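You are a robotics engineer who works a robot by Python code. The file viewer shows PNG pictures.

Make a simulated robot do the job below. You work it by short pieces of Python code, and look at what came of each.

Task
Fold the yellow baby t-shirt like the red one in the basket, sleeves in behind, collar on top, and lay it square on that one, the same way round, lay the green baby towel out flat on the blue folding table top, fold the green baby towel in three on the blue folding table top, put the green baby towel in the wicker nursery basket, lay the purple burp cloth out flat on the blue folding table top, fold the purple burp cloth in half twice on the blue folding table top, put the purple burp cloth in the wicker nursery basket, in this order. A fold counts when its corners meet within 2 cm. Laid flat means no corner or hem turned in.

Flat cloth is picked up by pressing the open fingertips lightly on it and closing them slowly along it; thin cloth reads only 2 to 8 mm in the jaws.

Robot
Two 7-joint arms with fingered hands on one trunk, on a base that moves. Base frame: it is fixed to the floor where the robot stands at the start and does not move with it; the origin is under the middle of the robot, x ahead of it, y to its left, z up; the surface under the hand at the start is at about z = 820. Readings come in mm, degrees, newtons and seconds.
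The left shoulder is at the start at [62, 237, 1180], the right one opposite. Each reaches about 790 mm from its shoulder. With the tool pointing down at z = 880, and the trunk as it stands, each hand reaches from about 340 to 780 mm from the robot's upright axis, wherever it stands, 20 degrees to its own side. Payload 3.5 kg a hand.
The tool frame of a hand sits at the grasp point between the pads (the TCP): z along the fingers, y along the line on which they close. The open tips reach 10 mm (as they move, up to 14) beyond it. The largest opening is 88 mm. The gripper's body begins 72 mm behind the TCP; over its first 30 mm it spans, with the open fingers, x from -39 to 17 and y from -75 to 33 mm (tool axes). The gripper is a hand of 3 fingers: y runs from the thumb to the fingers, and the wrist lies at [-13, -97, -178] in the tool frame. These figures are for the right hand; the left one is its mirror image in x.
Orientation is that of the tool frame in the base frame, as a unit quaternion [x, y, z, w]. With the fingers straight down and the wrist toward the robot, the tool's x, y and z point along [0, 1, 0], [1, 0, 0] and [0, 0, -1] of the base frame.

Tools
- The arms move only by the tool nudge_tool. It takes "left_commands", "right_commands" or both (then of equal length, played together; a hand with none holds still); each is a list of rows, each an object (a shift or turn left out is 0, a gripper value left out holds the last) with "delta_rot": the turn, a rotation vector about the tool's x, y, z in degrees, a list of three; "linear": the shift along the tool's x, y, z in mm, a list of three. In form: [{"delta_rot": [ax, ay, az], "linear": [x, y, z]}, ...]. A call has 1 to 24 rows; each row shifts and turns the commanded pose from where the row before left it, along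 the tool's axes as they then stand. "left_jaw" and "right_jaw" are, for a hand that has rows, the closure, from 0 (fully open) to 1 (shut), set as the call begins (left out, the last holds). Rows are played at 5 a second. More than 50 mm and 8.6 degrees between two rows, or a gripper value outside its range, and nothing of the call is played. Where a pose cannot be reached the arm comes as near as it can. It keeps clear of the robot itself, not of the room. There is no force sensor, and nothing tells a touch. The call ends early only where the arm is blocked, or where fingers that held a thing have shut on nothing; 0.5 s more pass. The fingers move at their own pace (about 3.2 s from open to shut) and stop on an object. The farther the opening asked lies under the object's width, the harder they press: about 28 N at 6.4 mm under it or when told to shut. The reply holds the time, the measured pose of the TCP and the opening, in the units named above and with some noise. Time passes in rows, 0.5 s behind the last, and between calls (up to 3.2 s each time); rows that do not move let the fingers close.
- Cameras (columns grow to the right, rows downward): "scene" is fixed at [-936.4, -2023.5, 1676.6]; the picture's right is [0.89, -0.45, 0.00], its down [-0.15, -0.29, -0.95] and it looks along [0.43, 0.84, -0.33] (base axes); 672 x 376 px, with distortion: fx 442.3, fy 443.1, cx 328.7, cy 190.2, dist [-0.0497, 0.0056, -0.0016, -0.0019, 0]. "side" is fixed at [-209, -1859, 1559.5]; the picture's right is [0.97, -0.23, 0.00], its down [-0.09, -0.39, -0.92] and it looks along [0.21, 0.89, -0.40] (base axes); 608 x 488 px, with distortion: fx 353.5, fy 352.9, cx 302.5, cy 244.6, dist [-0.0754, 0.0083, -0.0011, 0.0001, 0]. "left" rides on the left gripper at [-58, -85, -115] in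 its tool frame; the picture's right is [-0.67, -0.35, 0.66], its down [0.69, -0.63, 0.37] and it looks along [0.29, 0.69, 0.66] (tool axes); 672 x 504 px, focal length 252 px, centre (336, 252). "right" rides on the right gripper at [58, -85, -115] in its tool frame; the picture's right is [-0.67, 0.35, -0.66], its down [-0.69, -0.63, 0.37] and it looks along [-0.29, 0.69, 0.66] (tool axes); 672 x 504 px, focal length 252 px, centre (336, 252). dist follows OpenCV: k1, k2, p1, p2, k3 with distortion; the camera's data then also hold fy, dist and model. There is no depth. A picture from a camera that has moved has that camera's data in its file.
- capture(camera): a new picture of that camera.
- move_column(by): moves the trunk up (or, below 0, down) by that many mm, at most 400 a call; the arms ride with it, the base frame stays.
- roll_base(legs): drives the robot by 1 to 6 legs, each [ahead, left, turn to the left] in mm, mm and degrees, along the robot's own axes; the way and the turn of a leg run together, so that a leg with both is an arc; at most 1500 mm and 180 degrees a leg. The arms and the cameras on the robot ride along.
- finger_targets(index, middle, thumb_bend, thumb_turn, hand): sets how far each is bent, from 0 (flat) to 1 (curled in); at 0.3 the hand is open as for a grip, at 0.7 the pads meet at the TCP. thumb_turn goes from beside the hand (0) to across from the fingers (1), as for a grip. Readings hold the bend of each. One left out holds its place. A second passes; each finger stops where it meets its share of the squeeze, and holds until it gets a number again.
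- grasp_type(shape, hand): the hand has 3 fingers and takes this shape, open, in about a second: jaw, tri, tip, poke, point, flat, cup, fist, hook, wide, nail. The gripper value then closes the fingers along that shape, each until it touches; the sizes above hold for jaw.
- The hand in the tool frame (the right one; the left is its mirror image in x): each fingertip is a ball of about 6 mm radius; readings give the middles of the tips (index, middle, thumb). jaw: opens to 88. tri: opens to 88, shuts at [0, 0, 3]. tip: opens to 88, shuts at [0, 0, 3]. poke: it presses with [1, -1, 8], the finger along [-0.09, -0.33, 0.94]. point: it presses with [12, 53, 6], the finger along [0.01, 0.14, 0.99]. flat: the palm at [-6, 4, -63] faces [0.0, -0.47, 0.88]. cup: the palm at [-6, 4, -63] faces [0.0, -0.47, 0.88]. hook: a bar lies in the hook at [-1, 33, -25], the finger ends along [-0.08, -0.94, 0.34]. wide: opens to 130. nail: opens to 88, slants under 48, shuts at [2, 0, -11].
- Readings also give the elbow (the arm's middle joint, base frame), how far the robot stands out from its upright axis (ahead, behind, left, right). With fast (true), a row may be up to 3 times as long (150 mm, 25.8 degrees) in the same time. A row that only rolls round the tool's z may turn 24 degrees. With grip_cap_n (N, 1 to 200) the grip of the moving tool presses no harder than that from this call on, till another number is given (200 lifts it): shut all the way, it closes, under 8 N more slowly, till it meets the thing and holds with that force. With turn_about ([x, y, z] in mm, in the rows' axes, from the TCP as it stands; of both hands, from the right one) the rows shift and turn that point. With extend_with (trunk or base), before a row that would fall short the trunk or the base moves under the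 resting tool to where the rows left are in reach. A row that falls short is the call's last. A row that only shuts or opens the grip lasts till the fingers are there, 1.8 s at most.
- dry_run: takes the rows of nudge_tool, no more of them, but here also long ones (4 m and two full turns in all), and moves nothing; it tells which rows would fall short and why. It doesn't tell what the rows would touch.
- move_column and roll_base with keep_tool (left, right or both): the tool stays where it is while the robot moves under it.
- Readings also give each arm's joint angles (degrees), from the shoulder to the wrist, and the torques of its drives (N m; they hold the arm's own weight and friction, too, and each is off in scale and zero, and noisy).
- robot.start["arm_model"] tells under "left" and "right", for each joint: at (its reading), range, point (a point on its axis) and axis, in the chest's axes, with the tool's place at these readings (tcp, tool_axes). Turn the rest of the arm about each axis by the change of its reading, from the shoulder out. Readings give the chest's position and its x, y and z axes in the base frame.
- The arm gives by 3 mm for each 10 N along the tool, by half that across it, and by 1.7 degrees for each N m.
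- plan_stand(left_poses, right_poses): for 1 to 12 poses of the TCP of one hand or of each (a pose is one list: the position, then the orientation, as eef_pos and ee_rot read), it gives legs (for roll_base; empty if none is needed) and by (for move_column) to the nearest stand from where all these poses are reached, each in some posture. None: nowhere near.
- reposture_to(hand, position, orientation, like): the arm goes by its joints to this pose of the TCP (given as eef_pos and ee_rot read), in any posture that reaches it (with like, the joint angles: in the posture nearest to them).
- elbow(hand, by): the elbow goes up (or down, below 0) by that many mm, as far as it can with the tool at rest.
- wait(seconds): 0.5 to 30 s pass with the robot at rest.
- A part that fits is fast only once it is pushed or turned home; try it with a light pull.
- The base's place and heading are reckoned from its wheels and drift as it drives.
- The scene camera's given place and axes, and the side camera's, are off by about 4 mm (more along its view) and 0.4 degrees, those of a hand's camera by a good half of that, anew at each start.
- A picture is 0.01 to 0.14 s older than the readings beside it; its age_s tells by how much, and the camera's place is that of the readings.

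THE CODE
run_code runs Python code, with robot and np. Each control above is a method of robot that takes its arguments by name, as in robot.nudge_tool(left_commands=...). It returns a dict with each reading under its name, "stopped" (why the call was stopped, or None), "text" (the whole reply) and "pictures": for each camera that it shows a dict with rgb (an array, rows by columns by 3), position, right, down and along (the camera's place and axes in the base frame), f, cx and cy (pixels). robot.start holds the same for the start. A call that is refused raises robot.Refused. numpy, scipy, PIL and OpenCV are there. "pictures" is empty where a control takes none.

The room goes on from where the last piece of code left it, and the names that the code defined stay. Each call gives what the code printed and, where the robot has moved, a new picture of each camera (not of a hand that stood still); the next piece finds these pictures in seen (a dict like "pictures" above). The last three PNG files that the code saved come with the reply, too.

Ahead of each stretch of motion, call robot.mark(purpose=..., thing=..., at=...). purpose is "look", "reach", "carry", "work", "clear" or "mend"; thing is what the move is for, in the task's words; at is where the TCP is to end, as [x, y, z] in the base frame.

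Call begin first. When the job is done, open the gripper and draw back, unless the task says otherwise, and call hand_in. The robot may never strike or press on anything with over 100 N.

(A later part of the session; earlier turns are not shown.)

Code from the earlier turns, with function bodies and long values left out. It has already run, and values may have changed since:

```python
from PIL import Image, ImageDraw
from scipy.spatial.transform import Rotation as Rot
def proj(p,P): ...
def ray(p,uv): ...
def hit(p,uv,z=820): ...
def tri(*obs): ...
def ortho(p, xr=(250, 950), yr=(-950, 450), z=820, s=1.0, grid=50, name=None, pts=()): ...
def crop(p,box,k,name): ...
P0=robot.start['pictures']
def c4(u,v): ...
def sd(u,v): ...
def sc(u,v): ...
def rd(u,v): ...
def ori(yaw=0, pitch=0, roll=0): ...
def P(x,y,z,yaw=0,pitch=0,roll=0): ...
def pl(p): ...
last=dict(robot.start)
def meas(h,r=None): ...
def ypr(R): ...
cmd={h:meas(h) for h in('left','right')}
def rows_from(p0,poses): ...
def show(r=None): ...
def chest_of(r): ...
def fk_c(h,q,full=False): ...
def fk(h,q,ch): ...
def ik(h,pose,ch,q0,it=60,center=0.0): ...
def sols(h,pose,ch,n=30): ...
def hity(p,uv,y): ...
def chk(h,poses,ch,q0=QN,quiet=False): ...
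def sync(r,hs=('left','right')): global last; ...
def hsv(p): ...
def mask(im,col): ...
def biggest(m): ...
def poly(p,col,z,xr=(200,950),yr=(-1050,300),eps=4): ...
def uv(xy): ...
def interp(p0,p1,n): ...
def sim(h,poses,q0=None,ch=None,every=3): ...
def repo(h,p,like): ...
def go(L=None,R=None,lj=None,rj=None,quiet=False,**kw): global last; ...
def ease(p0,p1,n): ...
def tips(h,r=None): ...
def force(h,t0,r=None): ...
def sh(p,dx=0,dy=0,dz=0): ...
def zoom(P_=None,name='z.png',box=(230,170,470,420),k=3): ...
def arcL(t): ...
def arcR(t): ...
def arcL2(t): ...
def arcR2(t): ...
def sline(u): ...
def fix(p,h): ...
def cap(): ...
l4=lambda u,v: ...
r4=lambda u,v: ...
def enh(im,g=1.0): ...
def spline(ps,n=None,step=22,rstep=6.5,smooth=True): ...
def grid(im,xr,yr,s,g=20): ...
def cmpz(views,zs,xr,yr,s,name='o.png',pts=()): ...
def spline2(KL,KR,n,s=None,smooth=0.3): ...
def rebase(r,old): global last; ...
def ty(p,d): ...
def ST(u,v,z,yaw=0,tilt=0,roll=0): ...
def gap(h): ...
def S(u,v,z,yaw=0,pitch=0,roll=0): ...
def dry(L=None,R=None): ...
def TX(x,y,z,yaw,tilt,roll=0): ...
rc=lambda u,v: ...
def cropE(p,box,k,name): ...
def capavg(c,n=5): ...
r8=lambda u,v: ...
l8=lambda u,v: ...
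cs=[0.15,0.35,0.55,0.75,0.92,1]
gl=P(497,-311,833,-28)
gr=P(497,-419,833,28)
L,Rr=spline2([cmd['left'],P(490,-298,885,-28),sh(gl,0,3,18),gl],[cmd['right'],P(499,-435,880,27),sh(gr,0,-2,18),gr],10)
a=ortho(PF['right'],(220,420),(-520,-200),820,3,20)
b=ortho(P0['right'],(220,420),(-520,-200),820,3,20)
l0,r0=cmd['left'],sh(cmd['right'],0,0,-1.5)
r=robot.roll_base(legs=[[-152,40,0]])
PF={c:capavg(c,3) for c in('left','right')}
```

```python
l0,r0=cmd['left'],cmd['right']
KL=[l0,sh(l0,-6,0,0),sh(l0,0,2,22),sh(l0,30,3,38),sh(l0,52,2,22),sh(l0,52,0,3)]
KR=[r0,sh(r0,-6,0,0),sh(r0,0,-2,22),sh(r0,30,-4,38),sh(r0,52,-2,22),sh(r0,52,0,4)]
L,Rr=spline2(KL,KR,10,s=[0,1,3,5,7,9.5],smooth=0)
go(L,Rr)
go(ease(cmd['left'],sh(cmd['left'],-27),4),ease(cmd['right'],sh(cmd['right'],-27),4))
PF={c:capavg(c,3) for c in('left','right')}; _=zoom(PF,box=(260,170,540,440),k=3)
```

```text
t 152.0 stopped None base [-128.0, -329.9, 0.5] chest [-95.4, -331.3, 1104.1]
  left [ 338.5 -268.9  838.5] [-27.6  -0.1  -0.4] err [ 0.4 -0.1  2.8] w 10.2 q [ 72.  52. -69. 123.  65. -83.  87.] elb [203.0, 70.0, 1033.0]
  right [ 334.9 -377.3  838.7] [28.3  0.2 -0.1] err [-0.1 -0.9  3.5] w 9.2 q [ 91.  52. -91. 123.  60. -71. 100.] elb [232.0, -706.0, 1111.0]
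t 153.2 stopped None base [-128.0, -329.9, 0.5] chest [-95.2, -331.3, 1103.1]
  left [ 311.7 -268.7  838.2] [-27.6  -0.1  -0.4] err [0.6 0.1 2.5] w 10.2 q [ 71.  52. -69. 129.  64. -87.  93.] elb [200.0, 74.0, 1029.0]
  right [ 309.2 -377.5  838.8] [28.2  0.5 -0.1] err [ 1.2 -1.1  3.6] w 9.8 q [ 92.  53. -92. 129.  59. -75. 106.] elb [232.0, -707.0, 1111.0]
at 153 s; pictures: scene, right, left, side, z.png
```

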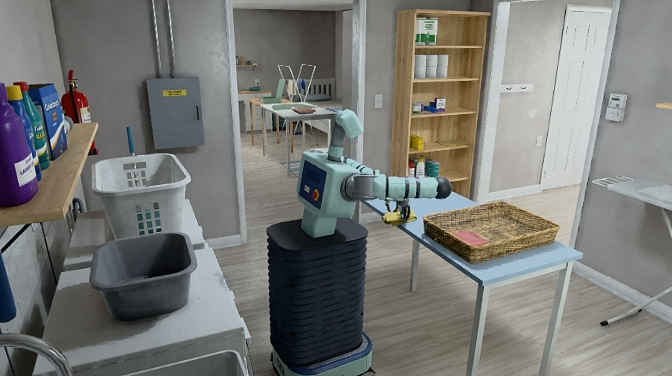

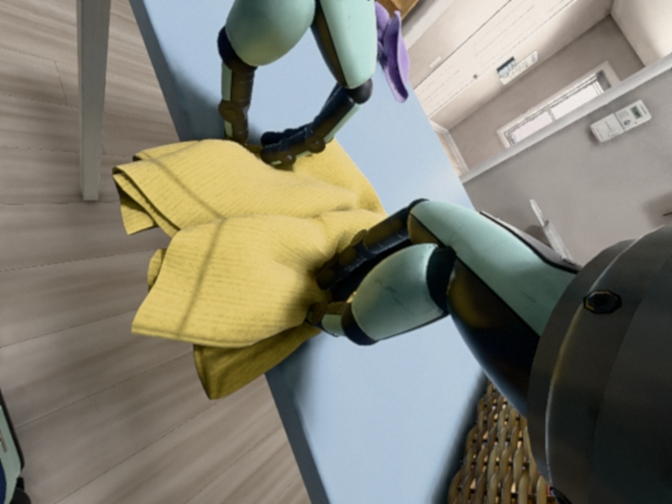

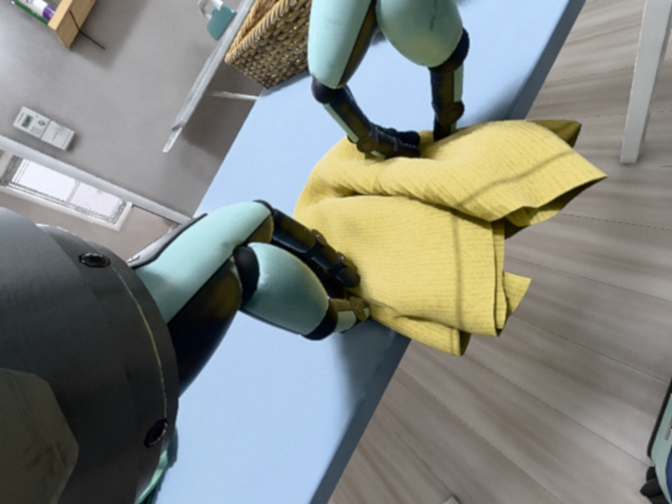

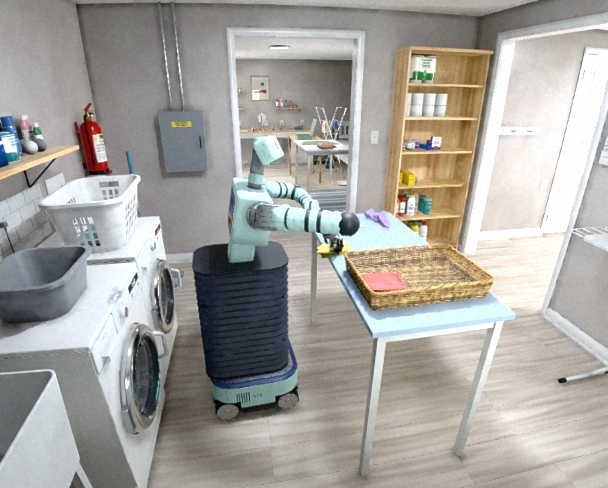

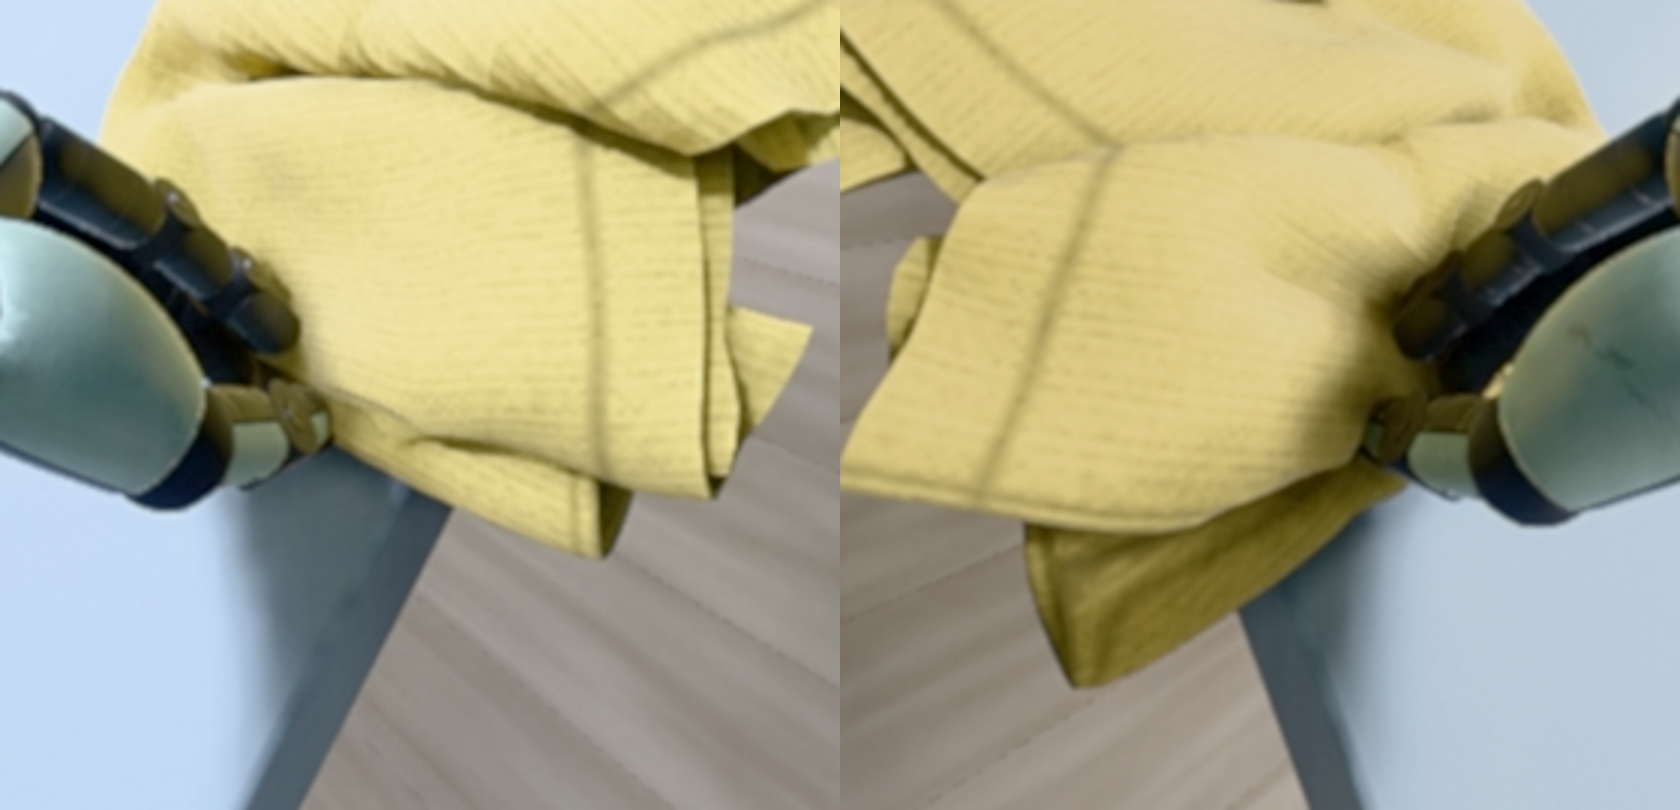

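```python
for h in cmd: print(meas(h)[0]-cmd[h][0])
KL=[cmd['left'],sh(cmd['left'],0,2,35),P(270,-235,905,-40,8),P(238,-225,895,-45,15)]
KR=[cmd['right'],sh(cmd['right'],0,-2,35),P(262,-395,905,38,8),P(228,-400,895,42,15)]
L,Rr=spline2(KL,KR,9); sim('left',L,every=9); sim('right',Rr,every=9); dry(L,Rr)
```

```text
[0.6 0.1 2.5]
[ 1.2 -1.1  3.6]
   left [ 261.8 -231.6  904.3] [-41.4  10.   -0.1] q [  27.  -11.   -0.  142.   87. -160.   48.] e 8 a 2 elb [  42. -159.  817.]
   left [ 249.3 -227.6  900.6] [-43.3  12.7  -0.1] q [  24.   -4.   -0.  142.   87. -148.   43.] e 16 a 4 elb [  37. -122.  809.]
   left [ 238. -225.  895.] [-45.  15.   0.] q [  21.    1.   -0.  142.   87. -136.   35.] e 22 a 5 elb [ 23. -92. 803.]
   right [ 253.2 -396.7  904.3] [39.1 10.   0.1] q [  22.  -21.   -4.  142.   60. -155.   28.] e 47 a 10 elb [  14. -451.  826.]
   right [ 239.8 -398.7  900.6] [40.7 12.7  0.1] q [  21.  -21.   -1.  142.   63. -157.   25.] e 65 a 14 elb [   8. -454.  824.]
   right [ 228. -400.  895.] [42. 15. -0.] q [  19.  -21.    1.  142.   68. -159.   23.] e 75 a 17 elb [  -2. -456.  821.]
left hand would fall short: row 7, 8, 9 (row 7: joint 4 at its end (1 is at the shoulder); short by 5.0 mm and 1.0 degrees; the last pose is in reach with the trunk moved by 50.0 mm; with extend_with the robot looks for a place from which the rows are in reach)
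right hand would fall short: row 7, 8, 9 (row 7: joint 4 at its end (1 is at the shoulder); short by 13.0 mm and 3.0 degrees; the last pose is in reach with the trunk moved by 50.0 mm; with extend_with the robot looks for a place from which the rows are in reach)
left fingertips at the last pose, as now bent (base frame): [[242.0, -237.0, 895.0], [252.0, -226.0, 896.0], [231.0, -218.0, 892.0]]
right fingertips at the last pose, as now bent (base frame): [[233.0, -389.0, 896.0], [241.0, -400.0, 896.0], [220.0, -407.0, 891.0]]
at 154 s; pictures: scene, side
```

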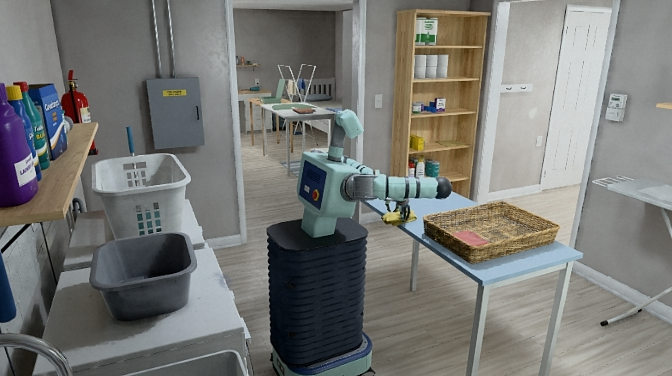

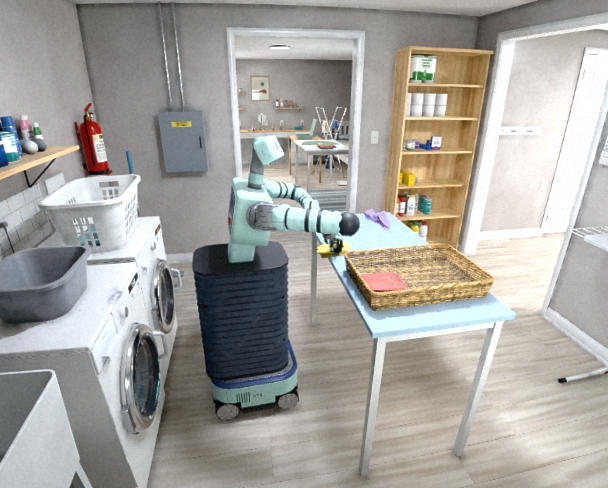

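```python
def chest_at(bx,by,dz):
    # dz relative to the start height; the chest bows as it sinks (from the two heights seen)
    k=-dz/72.; ang=np.radians(6.5+5.0*k); x=6+27*k
    return (np.array([bx+x,by,1174.4+dz]),Rot.from_euler('y',ang).as_matrix())
def feas(h,poses,ch,q0=None):
    q=np.array(last[h+'_joint angles'] if q0 is None else q0,float); out=[]
    p0=(fk(h,q,ch)[0],Rot.from_matrix(fk(h,q,ch)[1]))
    for p in poses:
        for pp in interp(p0,p,6): q,e,a,el=ik(h,pp,ch,q,25,0)
        p0=p; out.append('%s e%.0f a%.0f q4=%.0f q6=%.0f q7=%.0f elz%.0f'%(p[0].round(0),e,a,q[3],q[5],q[6],el[2]))
    print(h,'\n   '+'\n   '.join(out))
for bx,dz in((-128,0),(-160,0),(-160,-30),(-190,-72)):
    print('=====',bx,dz); ch=chest_at(bx,-330,dz)
    feas('left',[P(235,-275,850,-35,20),P(410,-255,990,-30,0),P(575,-255,845,-20,5),P(255,-268,835,-25,35)],ch)
    feas('right',[P(220,-365,850,30,20),P(410,-440,990,30,0),P(575,-445,845,20,5),P(575,-345,845,30,5),P(250,-378,835,25,35)],ch)
```

```text
===== -128 0
left 
   [ 235. -275.  850.] e0 a0 q4=134 q6=-70 q7=93 elz1024
   [ 410. -255.  990.] e0 a0 q4=103 q6=-68 q7=65 elz1190
   [ 575. -255.  845.] e0 a0 q4=37 q6=-40 q7=30 elz1092
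   [ 255. -268.  835.] e0 a0 q4=127 q6=-68 q7=102 elz967
right 
   [ 220. -365.  850.] e0 a0 q4=135 q6=-90 q7=124 elz1073
   [ 410. -440.  990.] e0 a0 q4=105 q6=-38 q7=64 elz1296
   [ 575. -445.  845.] e0 a0 q4=42 q6=-26 q7=27 elz1132
   [ 575. -345.  845.] e9 a0 q4=6 q6=-37 q7=-11 elz1095
   [ 250. -378.  835.] e151 a44 q4=4 q6=-109 q7=-145 elz902
===== -160 0
left 
   [ 235. -275.  850.] e0 a0 q4=129 q6=-65 q7=90 elz1030
   [ 410. -255.  990.] e0 a0 q4=95 q6=-64 q7=58 elz1194
   [ 575. -255.  845.] e32 a1 q4=21 q6=-36 q7=14 elz1089
   [ 255. -268.  835.] e0 a0 q4=123 q6=-69 q7=108 elz991
right 
   [ 220. -365.  850.] e0 a0 q4=131 q6=-82 q7=120 elz1084
   [ 410. -440.  990.] e0 a0 q4=97 q6=-35 q7=54 elz1296
   [ 575. -445.  845.] e20 a1 q4=7 q6=-37 q7=-8 elz1091
   [ 575. -345.  845.] e63 a3 q4=7 q6=-38 q7=-12 elz1083
   [ 250. -378.  835.] e146 a41 q4=4 q6=-101 q7=-143 elz913
===== -160 -30
left 
   [ 235. -275.  850.] e0 a0 q4=135 q6=-71 q7=91 elz1011
   [ 410. -255.  990.] e0 a0 q4=98 q6=-70 q7=60 elz1169
   [ 575. -255.  845.] e0 a0 q4=25 q6=-42 q7=18 elz1077
   [ 255. -268.  835.] e0 a0 q4=130 q6=-71 q7=101 elz956
right 
   [ 220. -365.  850.] e0 a0 q4=137 q6=-87 q7=121 elz1068
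   [ 410. -440.  990.] e0 a0 q4=100 q6=-43 q7=54 elz1264
   [ 575. -445.  845.] e0 a0 q4=33 q6=-34 q7=16 elz1100
   [ 575. -345.  845.] e29 a1 q4=19 q6=-40 q7=1 elz1076
   [ 250. -378.  835.] e0 a0 q4=130 q6=-79 q7=112 elz979
===== -190 -72
left 
   [ 235. -275.  850.] e0 a0 q4=138 q6=-74 q7=90 elz993
   [ 410. -255.  990.] e0 a0 q4=93 q6=-76 q7=57 elz1138
   [ 575. -255.  845.] e0 a0 q4=14 q6=-47 q7=9 elz1060
   [ 255. -268.  835.] e0 a0 q4=134 q6=-76 q7=100 elz936
right 
   [ 220. -365.  850.] e0 a0 q4=140 q6=-87 q7=119 elz1058
   [ 410. -440.  990.] e0 a0 q4=96 q6=-52 q7=48 elz1219
   [ 575. -445.  845.] e0 a0 q4=28 q6=-41 q7=13 elz1071
   [ 575. -345.  845.] e33 a1 q4=4 q6=-46 q7=-9 elz1054
   [ 250. -378.  835.] e177 a51 q4=4 q6=-108 q7=-130 elz854
at 154 s; pictures: none, as the robot has not moved
```

```python
r=robot.move_column(by=70); sync(r); show(); print(r['chest axes'])
KL=[cmd['left'],P(235,-235,905,-38,15)]; KR=[cmd['right'],P(222,-395,905,36,15)]
L,Rr=spline2(KL,KR,6); dry(L,Rr)
go(L,Rr,lj=0.6,rj=0.6)
PF={c:capavg(c,3) for c in('left','right')}
cropE(PF['right'],(190,130,420,330),6,'r.png'); cropE(PF['left'],(280,130,510,330),6,'l.png')
```

```text
t 155.2 stopped None base [-128.1, -329.9, 0.5] chest [-121.6, -331.6, 1177.4]
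  left [ 311.6 -268.7  906.9] [-27.6  -0.4  -0.4] err [0. 0. 0.] w 9.5 q [ 60.  47. -63. 122.  64. -87.  84.] elb [165.0, 67.0, 1076.0]
  right [ 307.9 -377.7  906. ] [28.2  0.1 -0.1] err [0. 0. 0.] w 8.5 q [ 70.  48. -73. 122.  62. -82.  91.] elb [188.0, -718.0, 1112.0]
[[0.9938, 0.0043, -0.1107], [-0.0043, 1.0, 0.0], [0.1107, 0.0005, 0.9939]]
every row is in reach
left fingertips at the last pose, as now bent (base frame): [[241.0, -247.0, 904.0], [249.0, -235.0, 905.0], [227.0, -229.0, 900.0]]
right fingertips at the last pose, as now bent (base frame): [[228.0, -384.0, 904.0], [236.0, -395.0, 905.0], [214.0, -400.0, 901.0]]
t 157.5 stopped None base [-128.1, -329.9, 0.5] chest [-122.4, -331.5, 1177.4]
  left [ 233.9 -236.   906. ] [-38.   15.1   0. ] err [-1.1 -1.   1. ] w 35.0 q [ 40.  62. -61. 143.  34. -69.  77.] elb [76.0, 142.0, 1057.0]
  right [ 222.3 -394.7  905.8] [35.8 14.9  0. ] err [0.3 0.3 0.8] w 34.5 q [ 46.  55. -68. 144.  33. -82.  88.] elb [109.0, -774.0, 1044.0]
at 157 s; pictures: scene, right, left, side, r.png, l.png
```

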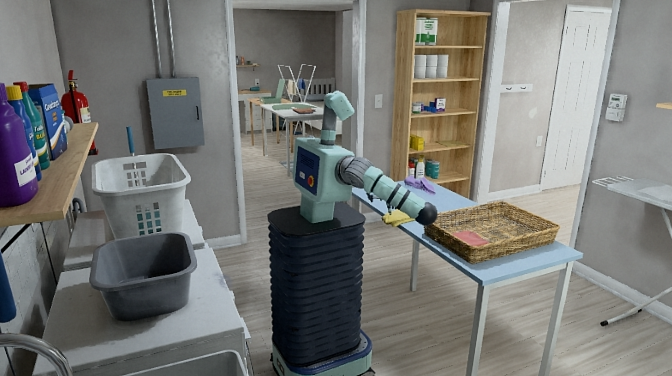

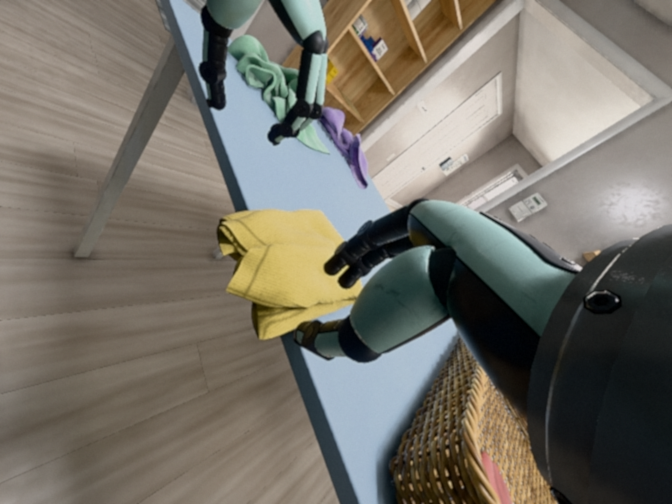

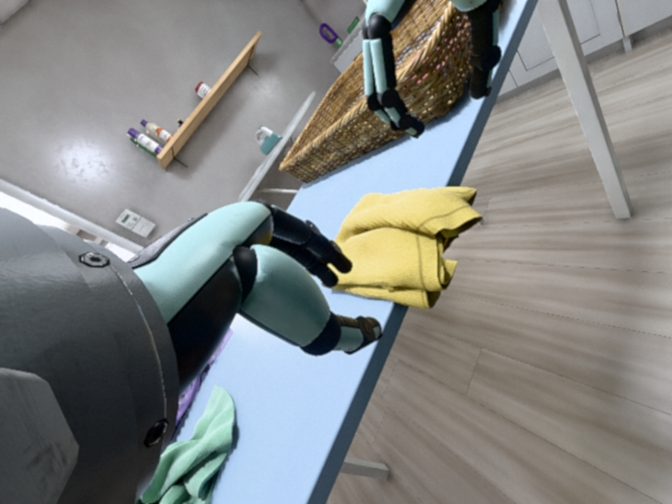

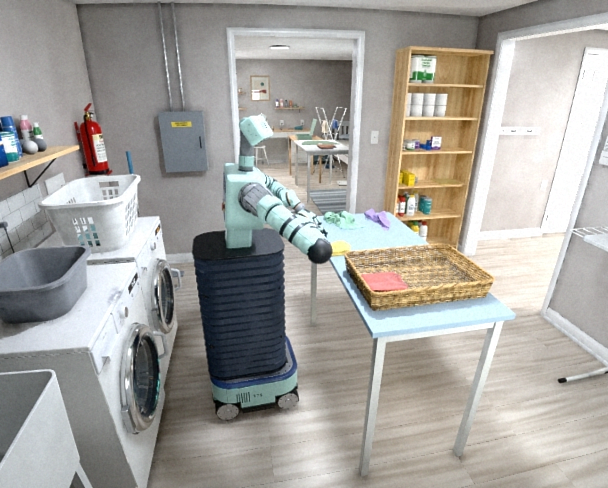

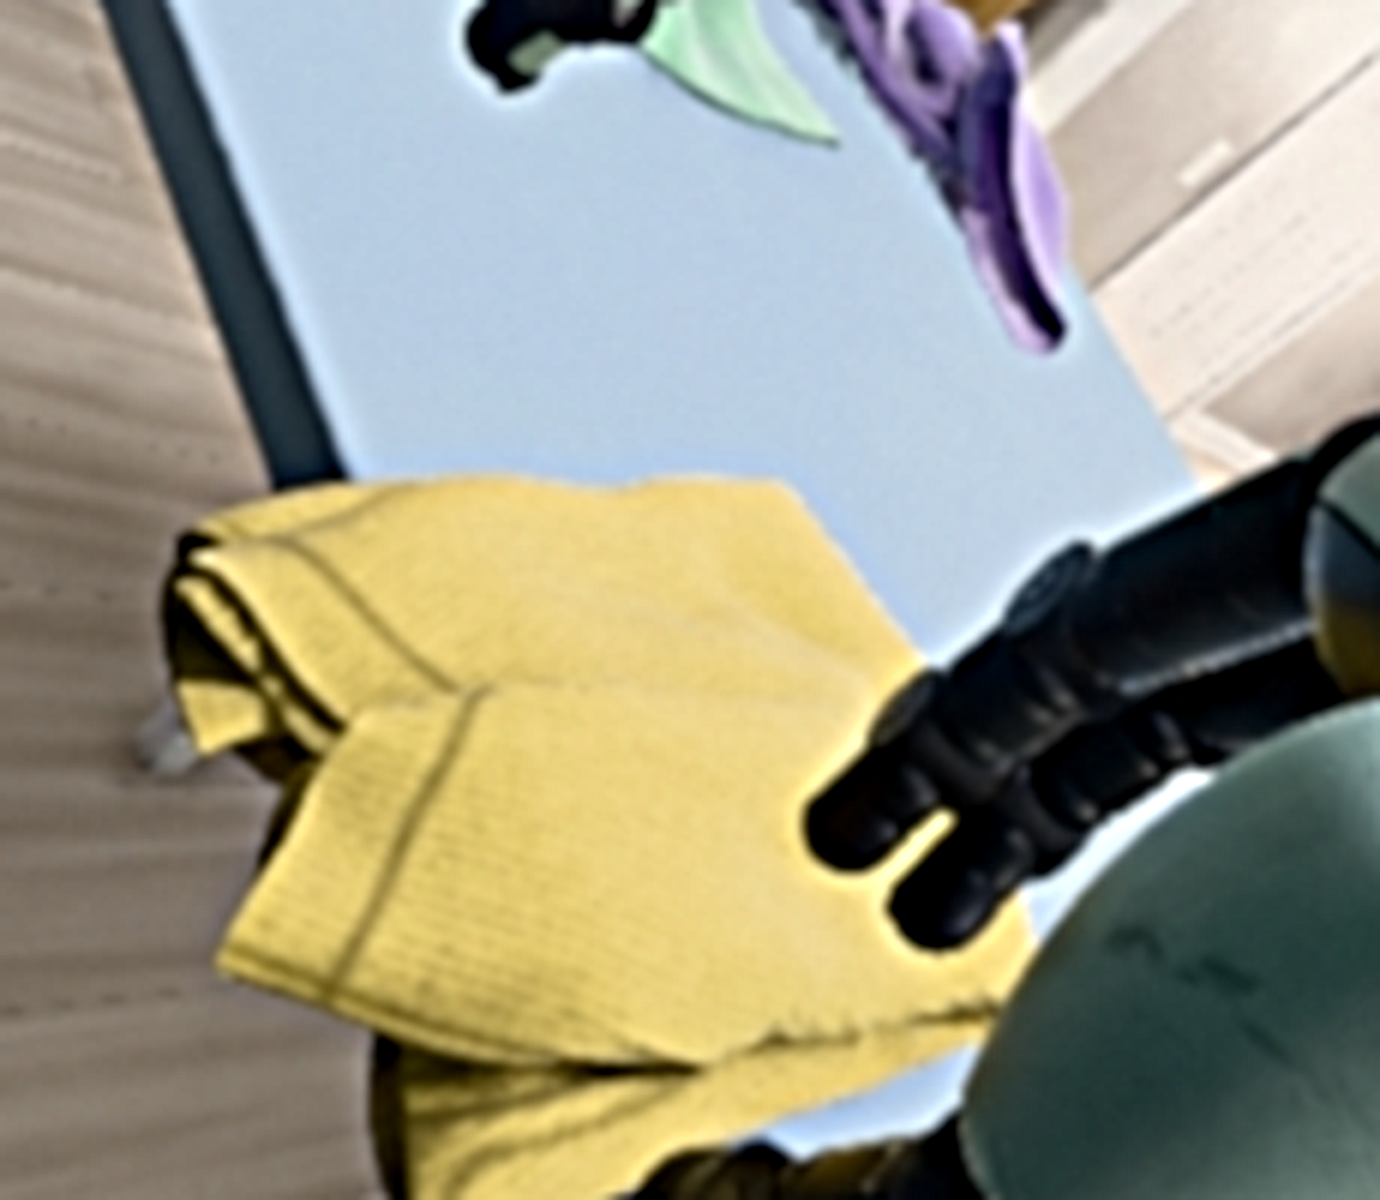

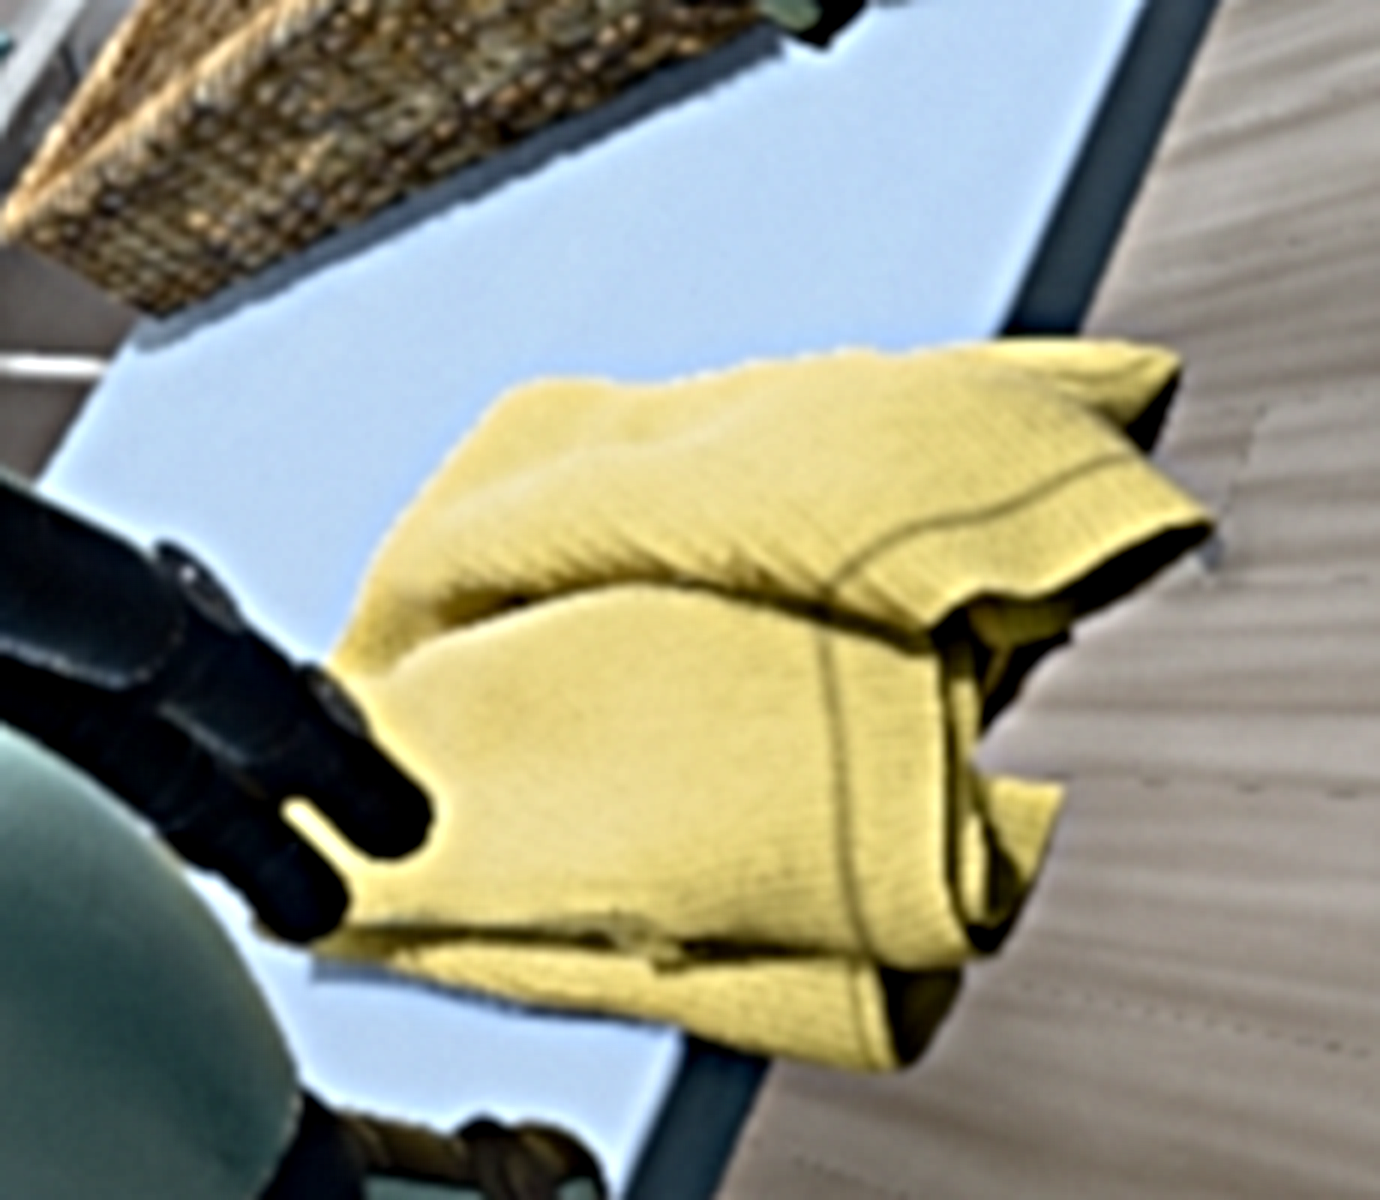

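```python
r6=lambda u,v:(190+u/6-.5,130+v/6-.5); l6=lambda u,v:(280+u/6-.5,130+v/6-.5)
for n,a,b in[('R seam corner',(1213,525),(218,968)),('R hemline at seam',(1135,455),(330,1003)),('valley top',(925,630),(352,715)),('lip tip',(1063,787),(203,750)),('roll left top',(965,940),(200,550)),('hemline valley',(825,600),(470,692))]:
    print(n,tri((PF['left'],l6(*a)),(PF['right'],r6(*b))))
print('Rsh',tri((PF['left'],l6(1180,358)),(PF['right'],(260,338))))
```

```text
R seam corner (array([ 220. , -348.9,  826.4]), [1.4, 1.4])
R hemline at seam (array([ 230.1, -358.4,  832.4]), [1.9, 1.9])
valley top (array([ 242.5, -320.7,  844.8]), [2.9, 2.9])
lip tip (array([ 235.4, -311.5,  818.4]), [1.0, 1.0])
roll left top (array([ 237.4, -282.7,  828.4]), [0.9, 0.9])
hemline valley (array([ 256. , -322.2,  853. ]), [1.7, 1.7])
Rsh (array([ 240.3, -391.4,  817.7]), [0.9, 0.9])
at 157 s; pictures: none, as the robot has not moved
```

```python
import inspect
show()
PF=cap()
from PIL import Image
Image.fromarray(PF['left']['rgb']).resize((1344,1008),Image.LANCZOS).save('l.png')
Image.fromarray(PF['right']['rgb']).resize((1344,1008),Image.LANCZOS).save('r.png')
s=robot.capture(camera='scene')
print(s.keys())
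Image.fromarray(s['pictures']['scene']['rgb']).resize((1344,752),Image.LANCZOS).save('s.png')
```

```text
t 157.5 stopped None base [-128.1, -329.9, 0.5] chest [-122.4, -331.5, 1177.4]
  left [ 233.9 -236.   906. ] [-38.   15.1   0. ] err [-1.1 -1.   1. ] w 35.0 q [ 40.  62. -61. 143.  34. -69.  77.] elb [76.0, 142.0, 1057.0]
  right [ 222.3 -394.7  905.8] [35.8 14.9  0. ] err [0.3 0.3 0.8] w 34.5 q [ 46.  55. -68. 144.  33. -82.  88.] elb [109.0, -774.0, 1044.0]
dict_keys(['stopped', 'text', 'taken', 'pictures'])
at 157 s; pictures: l.png, r.png, s.png
```

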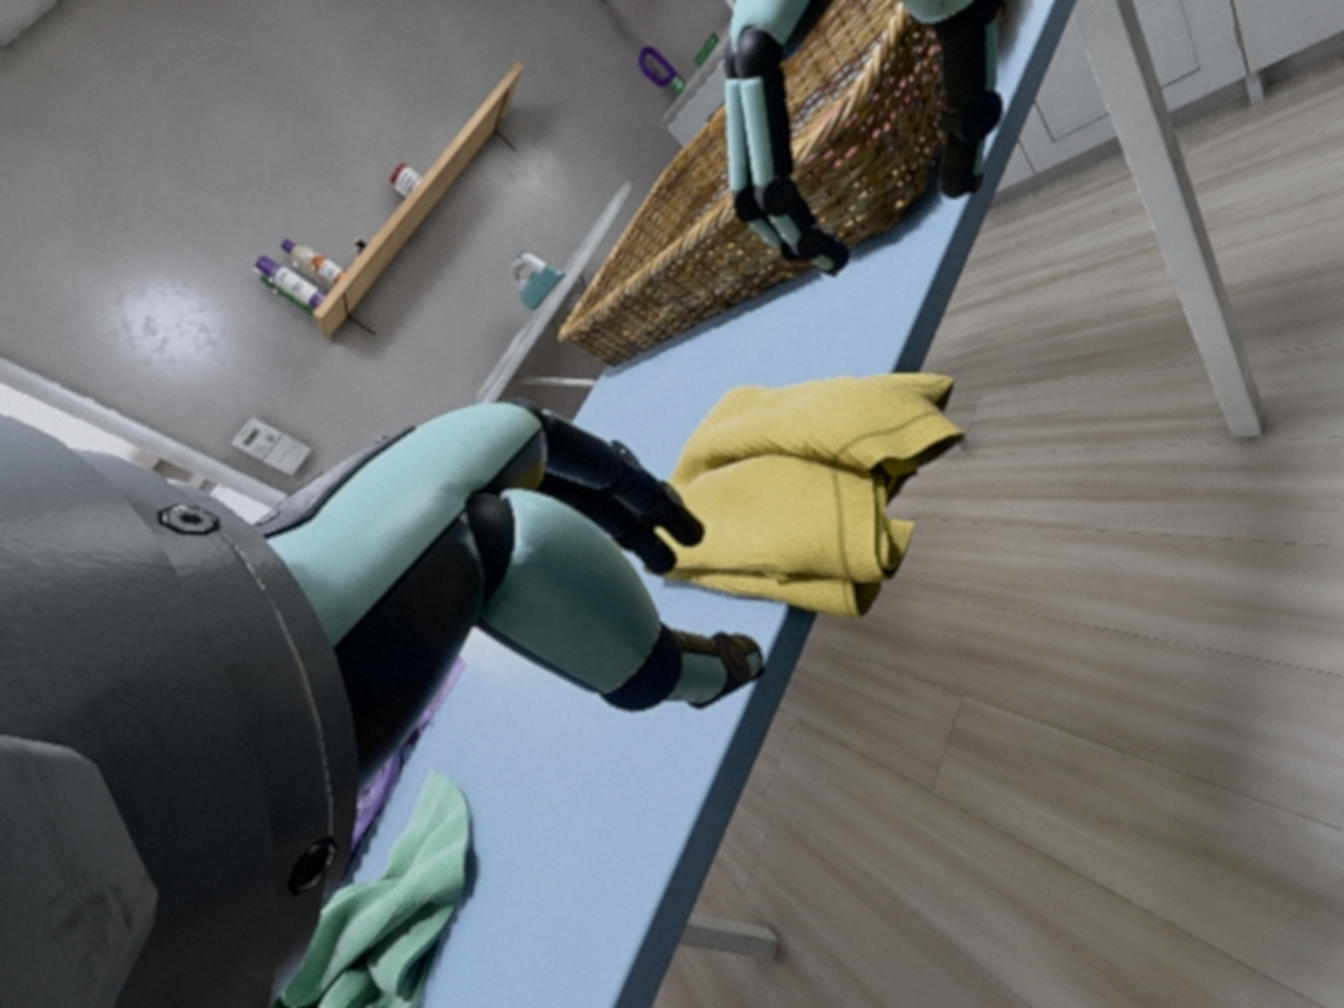

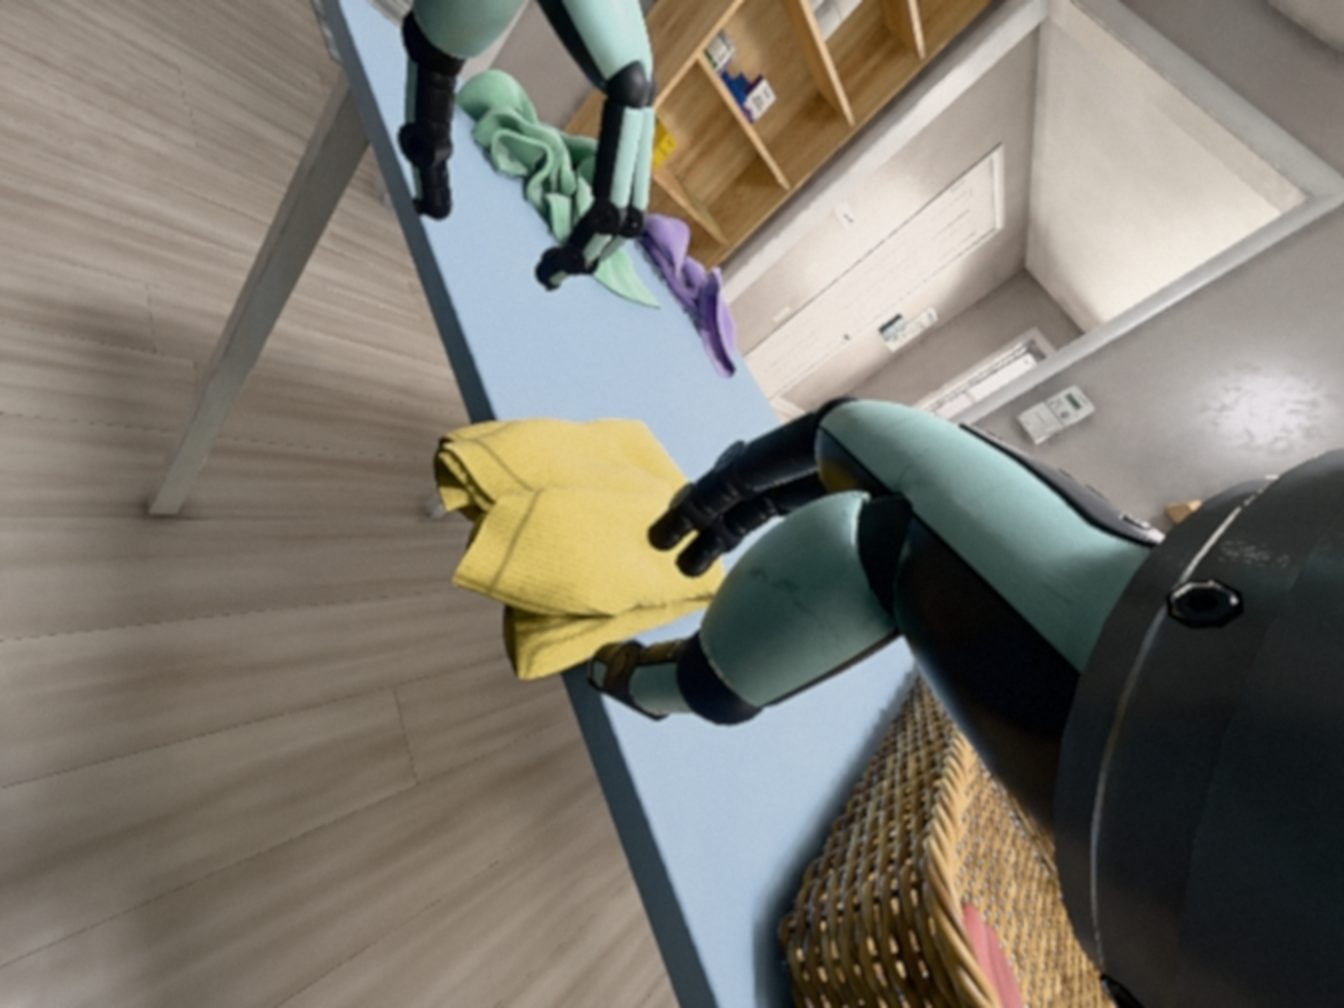

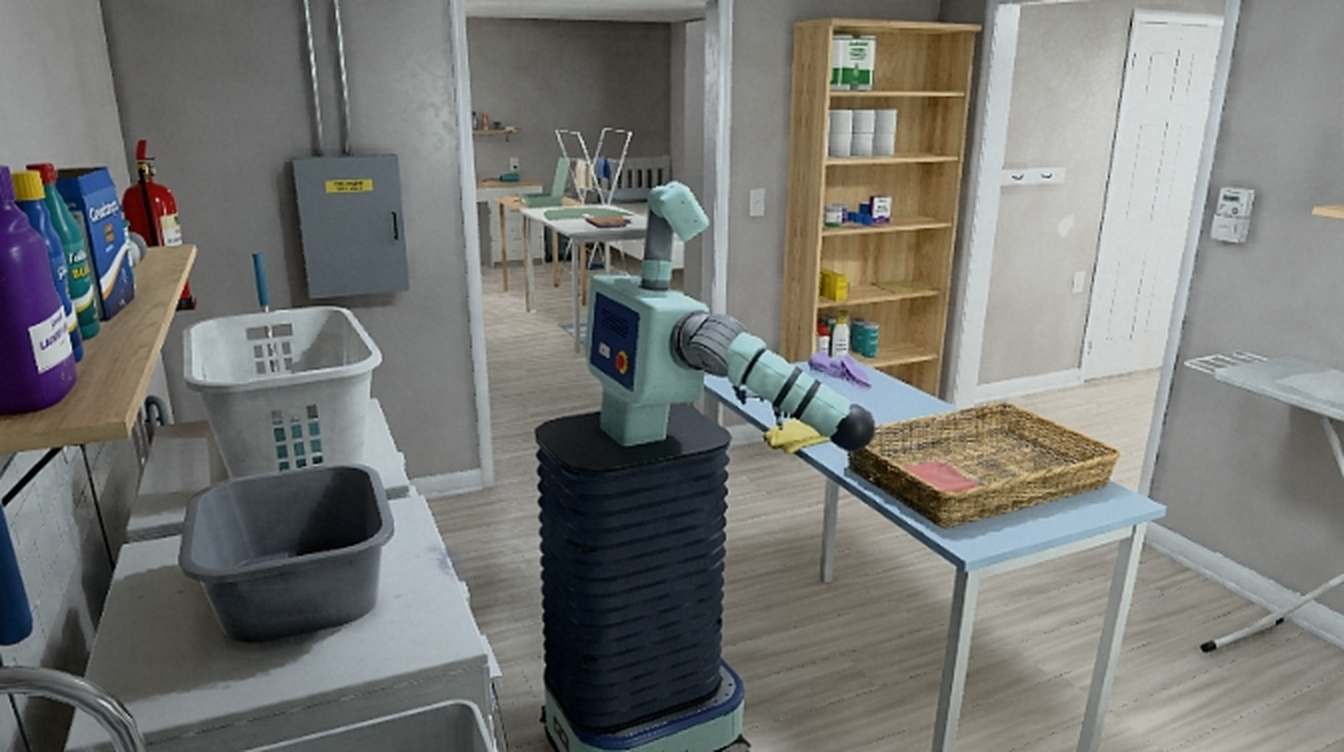

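```python
A=capavg('left',6); B=capavg('right',6)
print(type(A), A.keys() if isinstance(A,dict) else None)
cropE(A,(320,170,500,320),7,'a.png')
cropE(B,(205,195,385,345),7,'b.png')
cmpz([A,B],[835],(190,450),(-420,-240),4)
```

```text
<class 'dict'> dict_keys(['position', 'right', 'down', 'along', 'f', 'cx', 'cy', 'age_s', 'rgb'])
at 157 s; pictures: a.png, b.png
```

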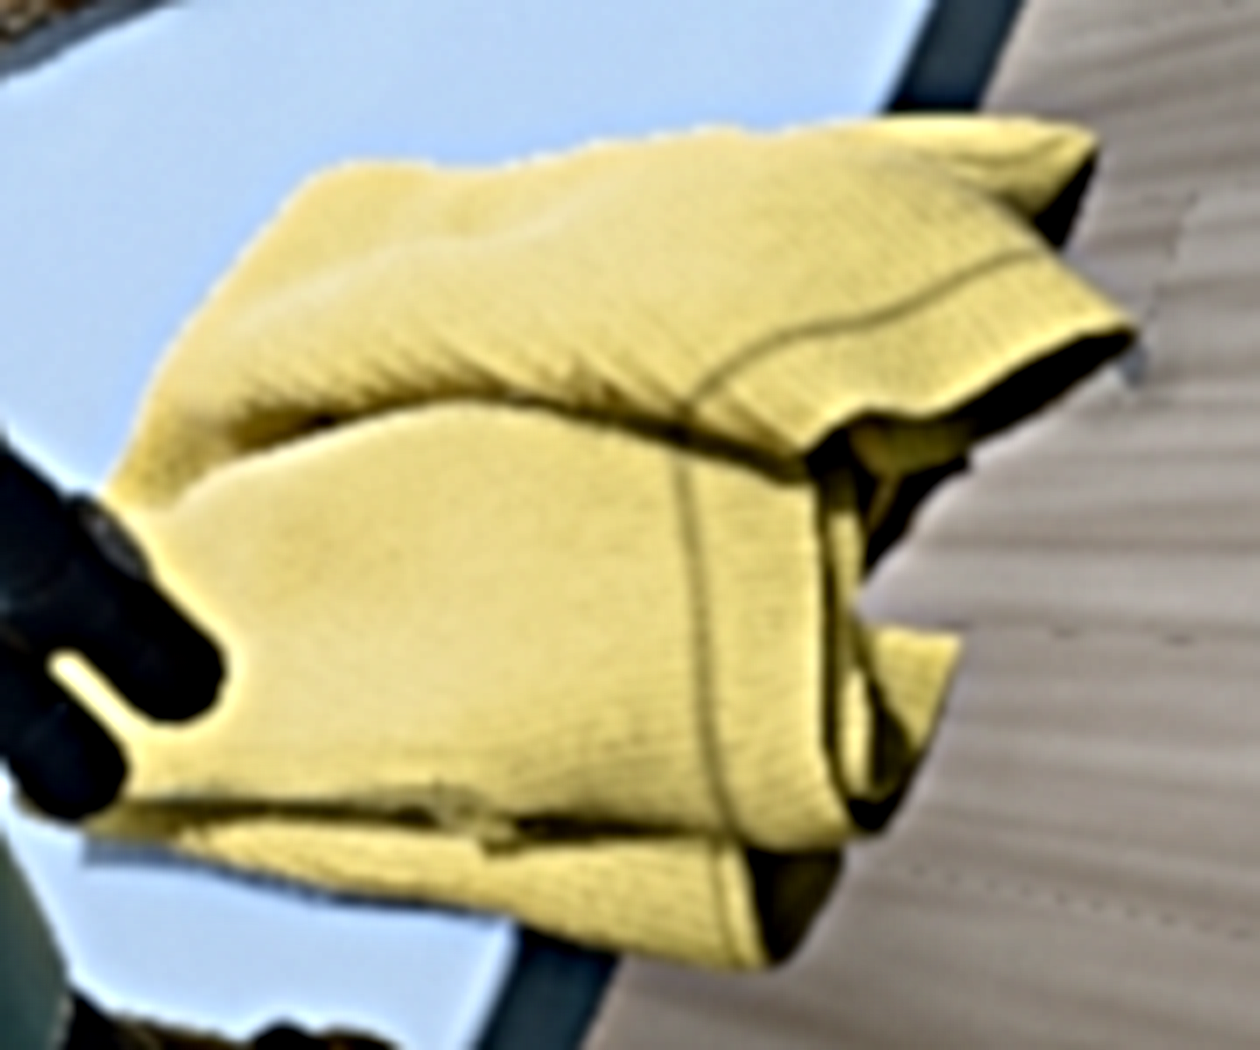

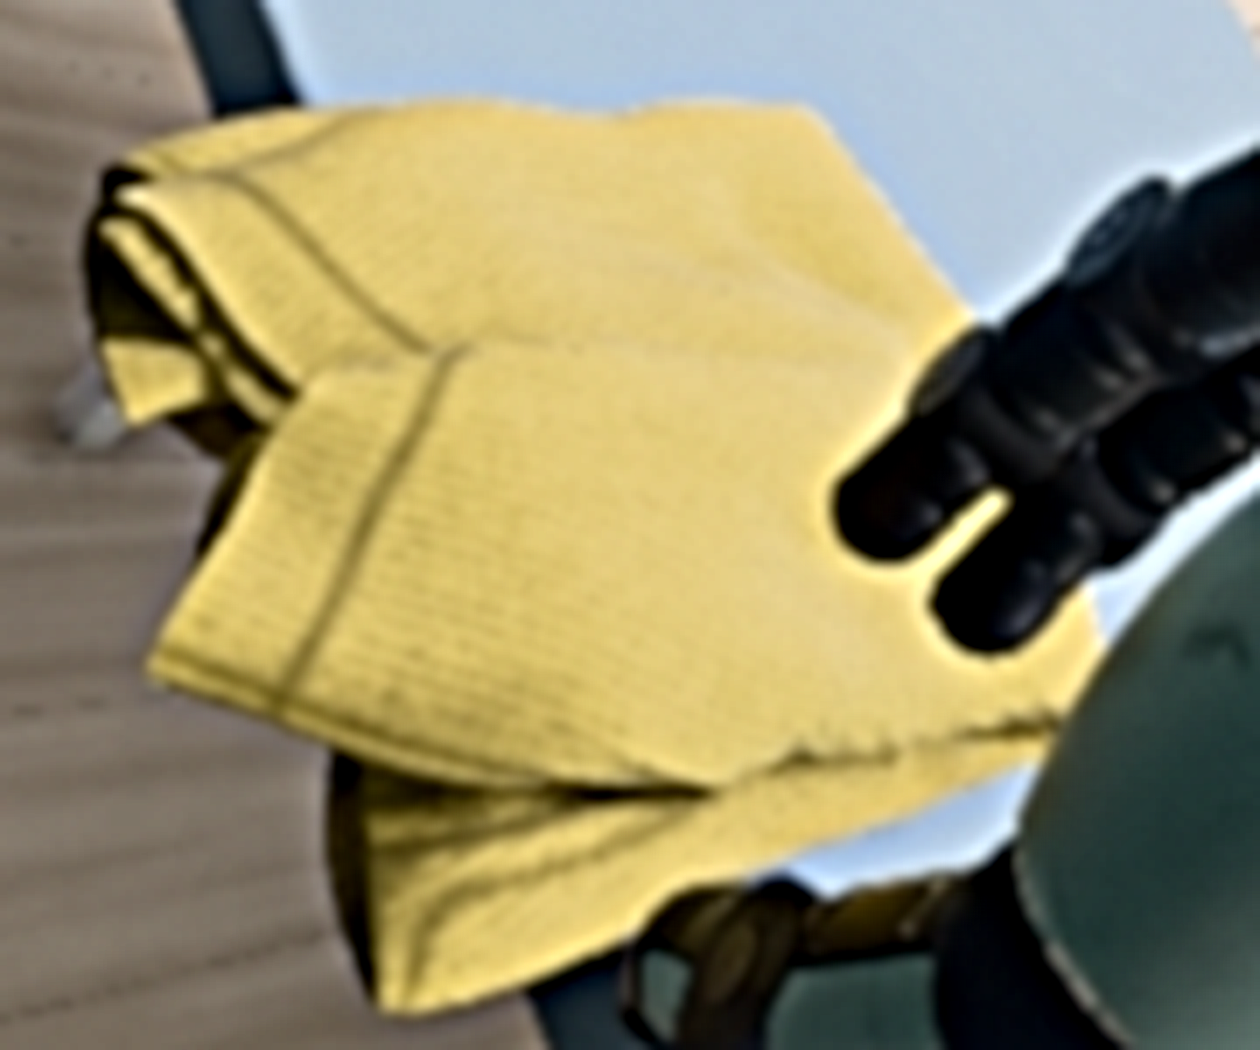

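```python
ch=chest_of(last)
for pit in (45,55,65):
  print('pitch',pit)
  feas('right',[P(210,-375,860,30,pit-15),P(205,-362,836,25,pit),P(230,-350,832,25,pit),P(300,-420,930,20,30),P(420,-440,980,0,20),P(560,-440,870,-20,5)],ch)
  feas('left',[P(220,-260,860,-38,pit-15),P(215,-280,826,-35,pit),P(243,-300,824,-35,pit),P(300,-250,930,-20,30),P(420,-230,980,0,20),P(560,-230,870,0,5)],ch)
dry(L=[P(215,-280,826,-35,60)],R=[P(205,-362,836,25,60)])
```

```text
pitch 45
right 
   [ 210. -375.  860.] e0 a0 q4=135 q6=-54 q7=38 elz894
   [ 205. -362.  836.] e0 a0 q4=123 q6=-17 q7=38 elz900
   [ 230. -350.  832.] e0 a0 q4=119 q6=-19 q7=39 elz889
   [ 300. -420.  930.] e0 a0 q4=136 q6=-75 q7=42 elz886
   [ 420. -440.  980.] e0 a0 q4=115 q6=-104 q7=53 elz919
   [ 560. -440.  870.] e0 a0 q4=49 q6=-82 q7=69 elz1019
left 
   [ 220. -260.  860.] e0 a0 q4=135 q6=-48 q7=58 elz952
   [ 215. -280.  826.] e0 a0 q4=122 q6=-17 q7=58 elz908
   [ 243. -300.  824.] e0 a0 q4=118 q6=-20 q7=58 elz897
   [ 300. -250.  930.] e0 a0 q4=135 q6=-78 q7=60 elz912
   [ 420. -230.  980.] e0 a0 q4=114 q6=-107 q7=68 elz937
   [ 560. -230.  870.] e0 a0 q4=54 q6=-72 q7=53 elz1024
pitch 55
right 
   [ 210. -375.  860.] e0 a0 q4=131 q6=-32 q7=27 elz898
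   [ 205. -362.  836.] e0 a0 q4=116 q6=8 q7=16 elz908
   [ 230. -350.  832.] e0 a0 q4=113 q6=6 q7=17 elz897
   [ 300. -420.  930.] e0 a0 q4=136 q6=-75 q7=35 elz879
   [ 420. -440.  980.] e0 a0 q4=115 q6=-102 q7=46 elz916
   [ 560. -440.  870.] e0 a0 q4=49 q6=-81 q7=66 elz1017
left 
   [ 220. -260.  860.] e0 a0 q4=131 q6=-29 q7=54 elz936
   [ 215. -280.  826.] e0 a0 q4=115 q6=10 q7=42 elz898
   [ 243. -300.  824.] e0 a0 q4=111 q6=7 q7=43 elz886
   [ 300. -250.  930.] e0 a0 q4=135 q6=-78 q7=57 elz906
   [ 420. -230.  980.] e0 a0 q4=114 q6=-107 q7=65 elz933
   [ 560. -230.  870.] e0 a0 q4=54 q6=-73 q7=52 elz1021
pitch 65
right 
   [ 210. -375.  860.] e0 a0 q4=126 q6=-10 q7=17 elz902
   [ 205. -362.  836.] e0 a0 q4=109 q6=27 q7=1 elz906
   [ 230. -350.  832.] e0 a0 q4=105 q6=25 q7=1 elz896
   [ 300. -420.  930.] e0 a0 q4=136 q6=-75 q7=30 elz875
   [ 420. -440.  980.] e0 a0 q4=115 q6=-101 q7=42 elz916
   [ 560. -440.  870.] e0 a0 q4=49 q6=-80 q7=64 elz1016
left 
   [ 220. -260.  860.] e0 a0 q4=125 q6=-8 q7=51 elz919
   [ 215. -280.  826.] e0 a0 q4=107 q6=32 q7=26 elz895
   [ 243. -300.  824.] e0 a0 q4=102 q6=29 q7=27 elz885
   [ 300. -250.  930.] e0 a0 q4=135 q6=-77 q7=55 elz902
   [ 420. -230.  980.] e0 a0 q4=113 q6=-106 q7=63 elz930
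   [ 560. -230.  870.] e0 a0 q4=54 q6=-73 q7=51 elz1020
every row is in reach
left fingertips at the last pose, as now bent (base frame): [[224.0, -293.0, 844.0], [232.0, -281.0, 844.0], [207.0, -275.0, 804.0]]
right fingertips at the last pose, as now bent (base frame): [[216.0, -351.0, 855.0], [222.0, -363.0, 856.0], [196.0, -366.0, 815.0]]
at 157 s; pictures: scene, side
```

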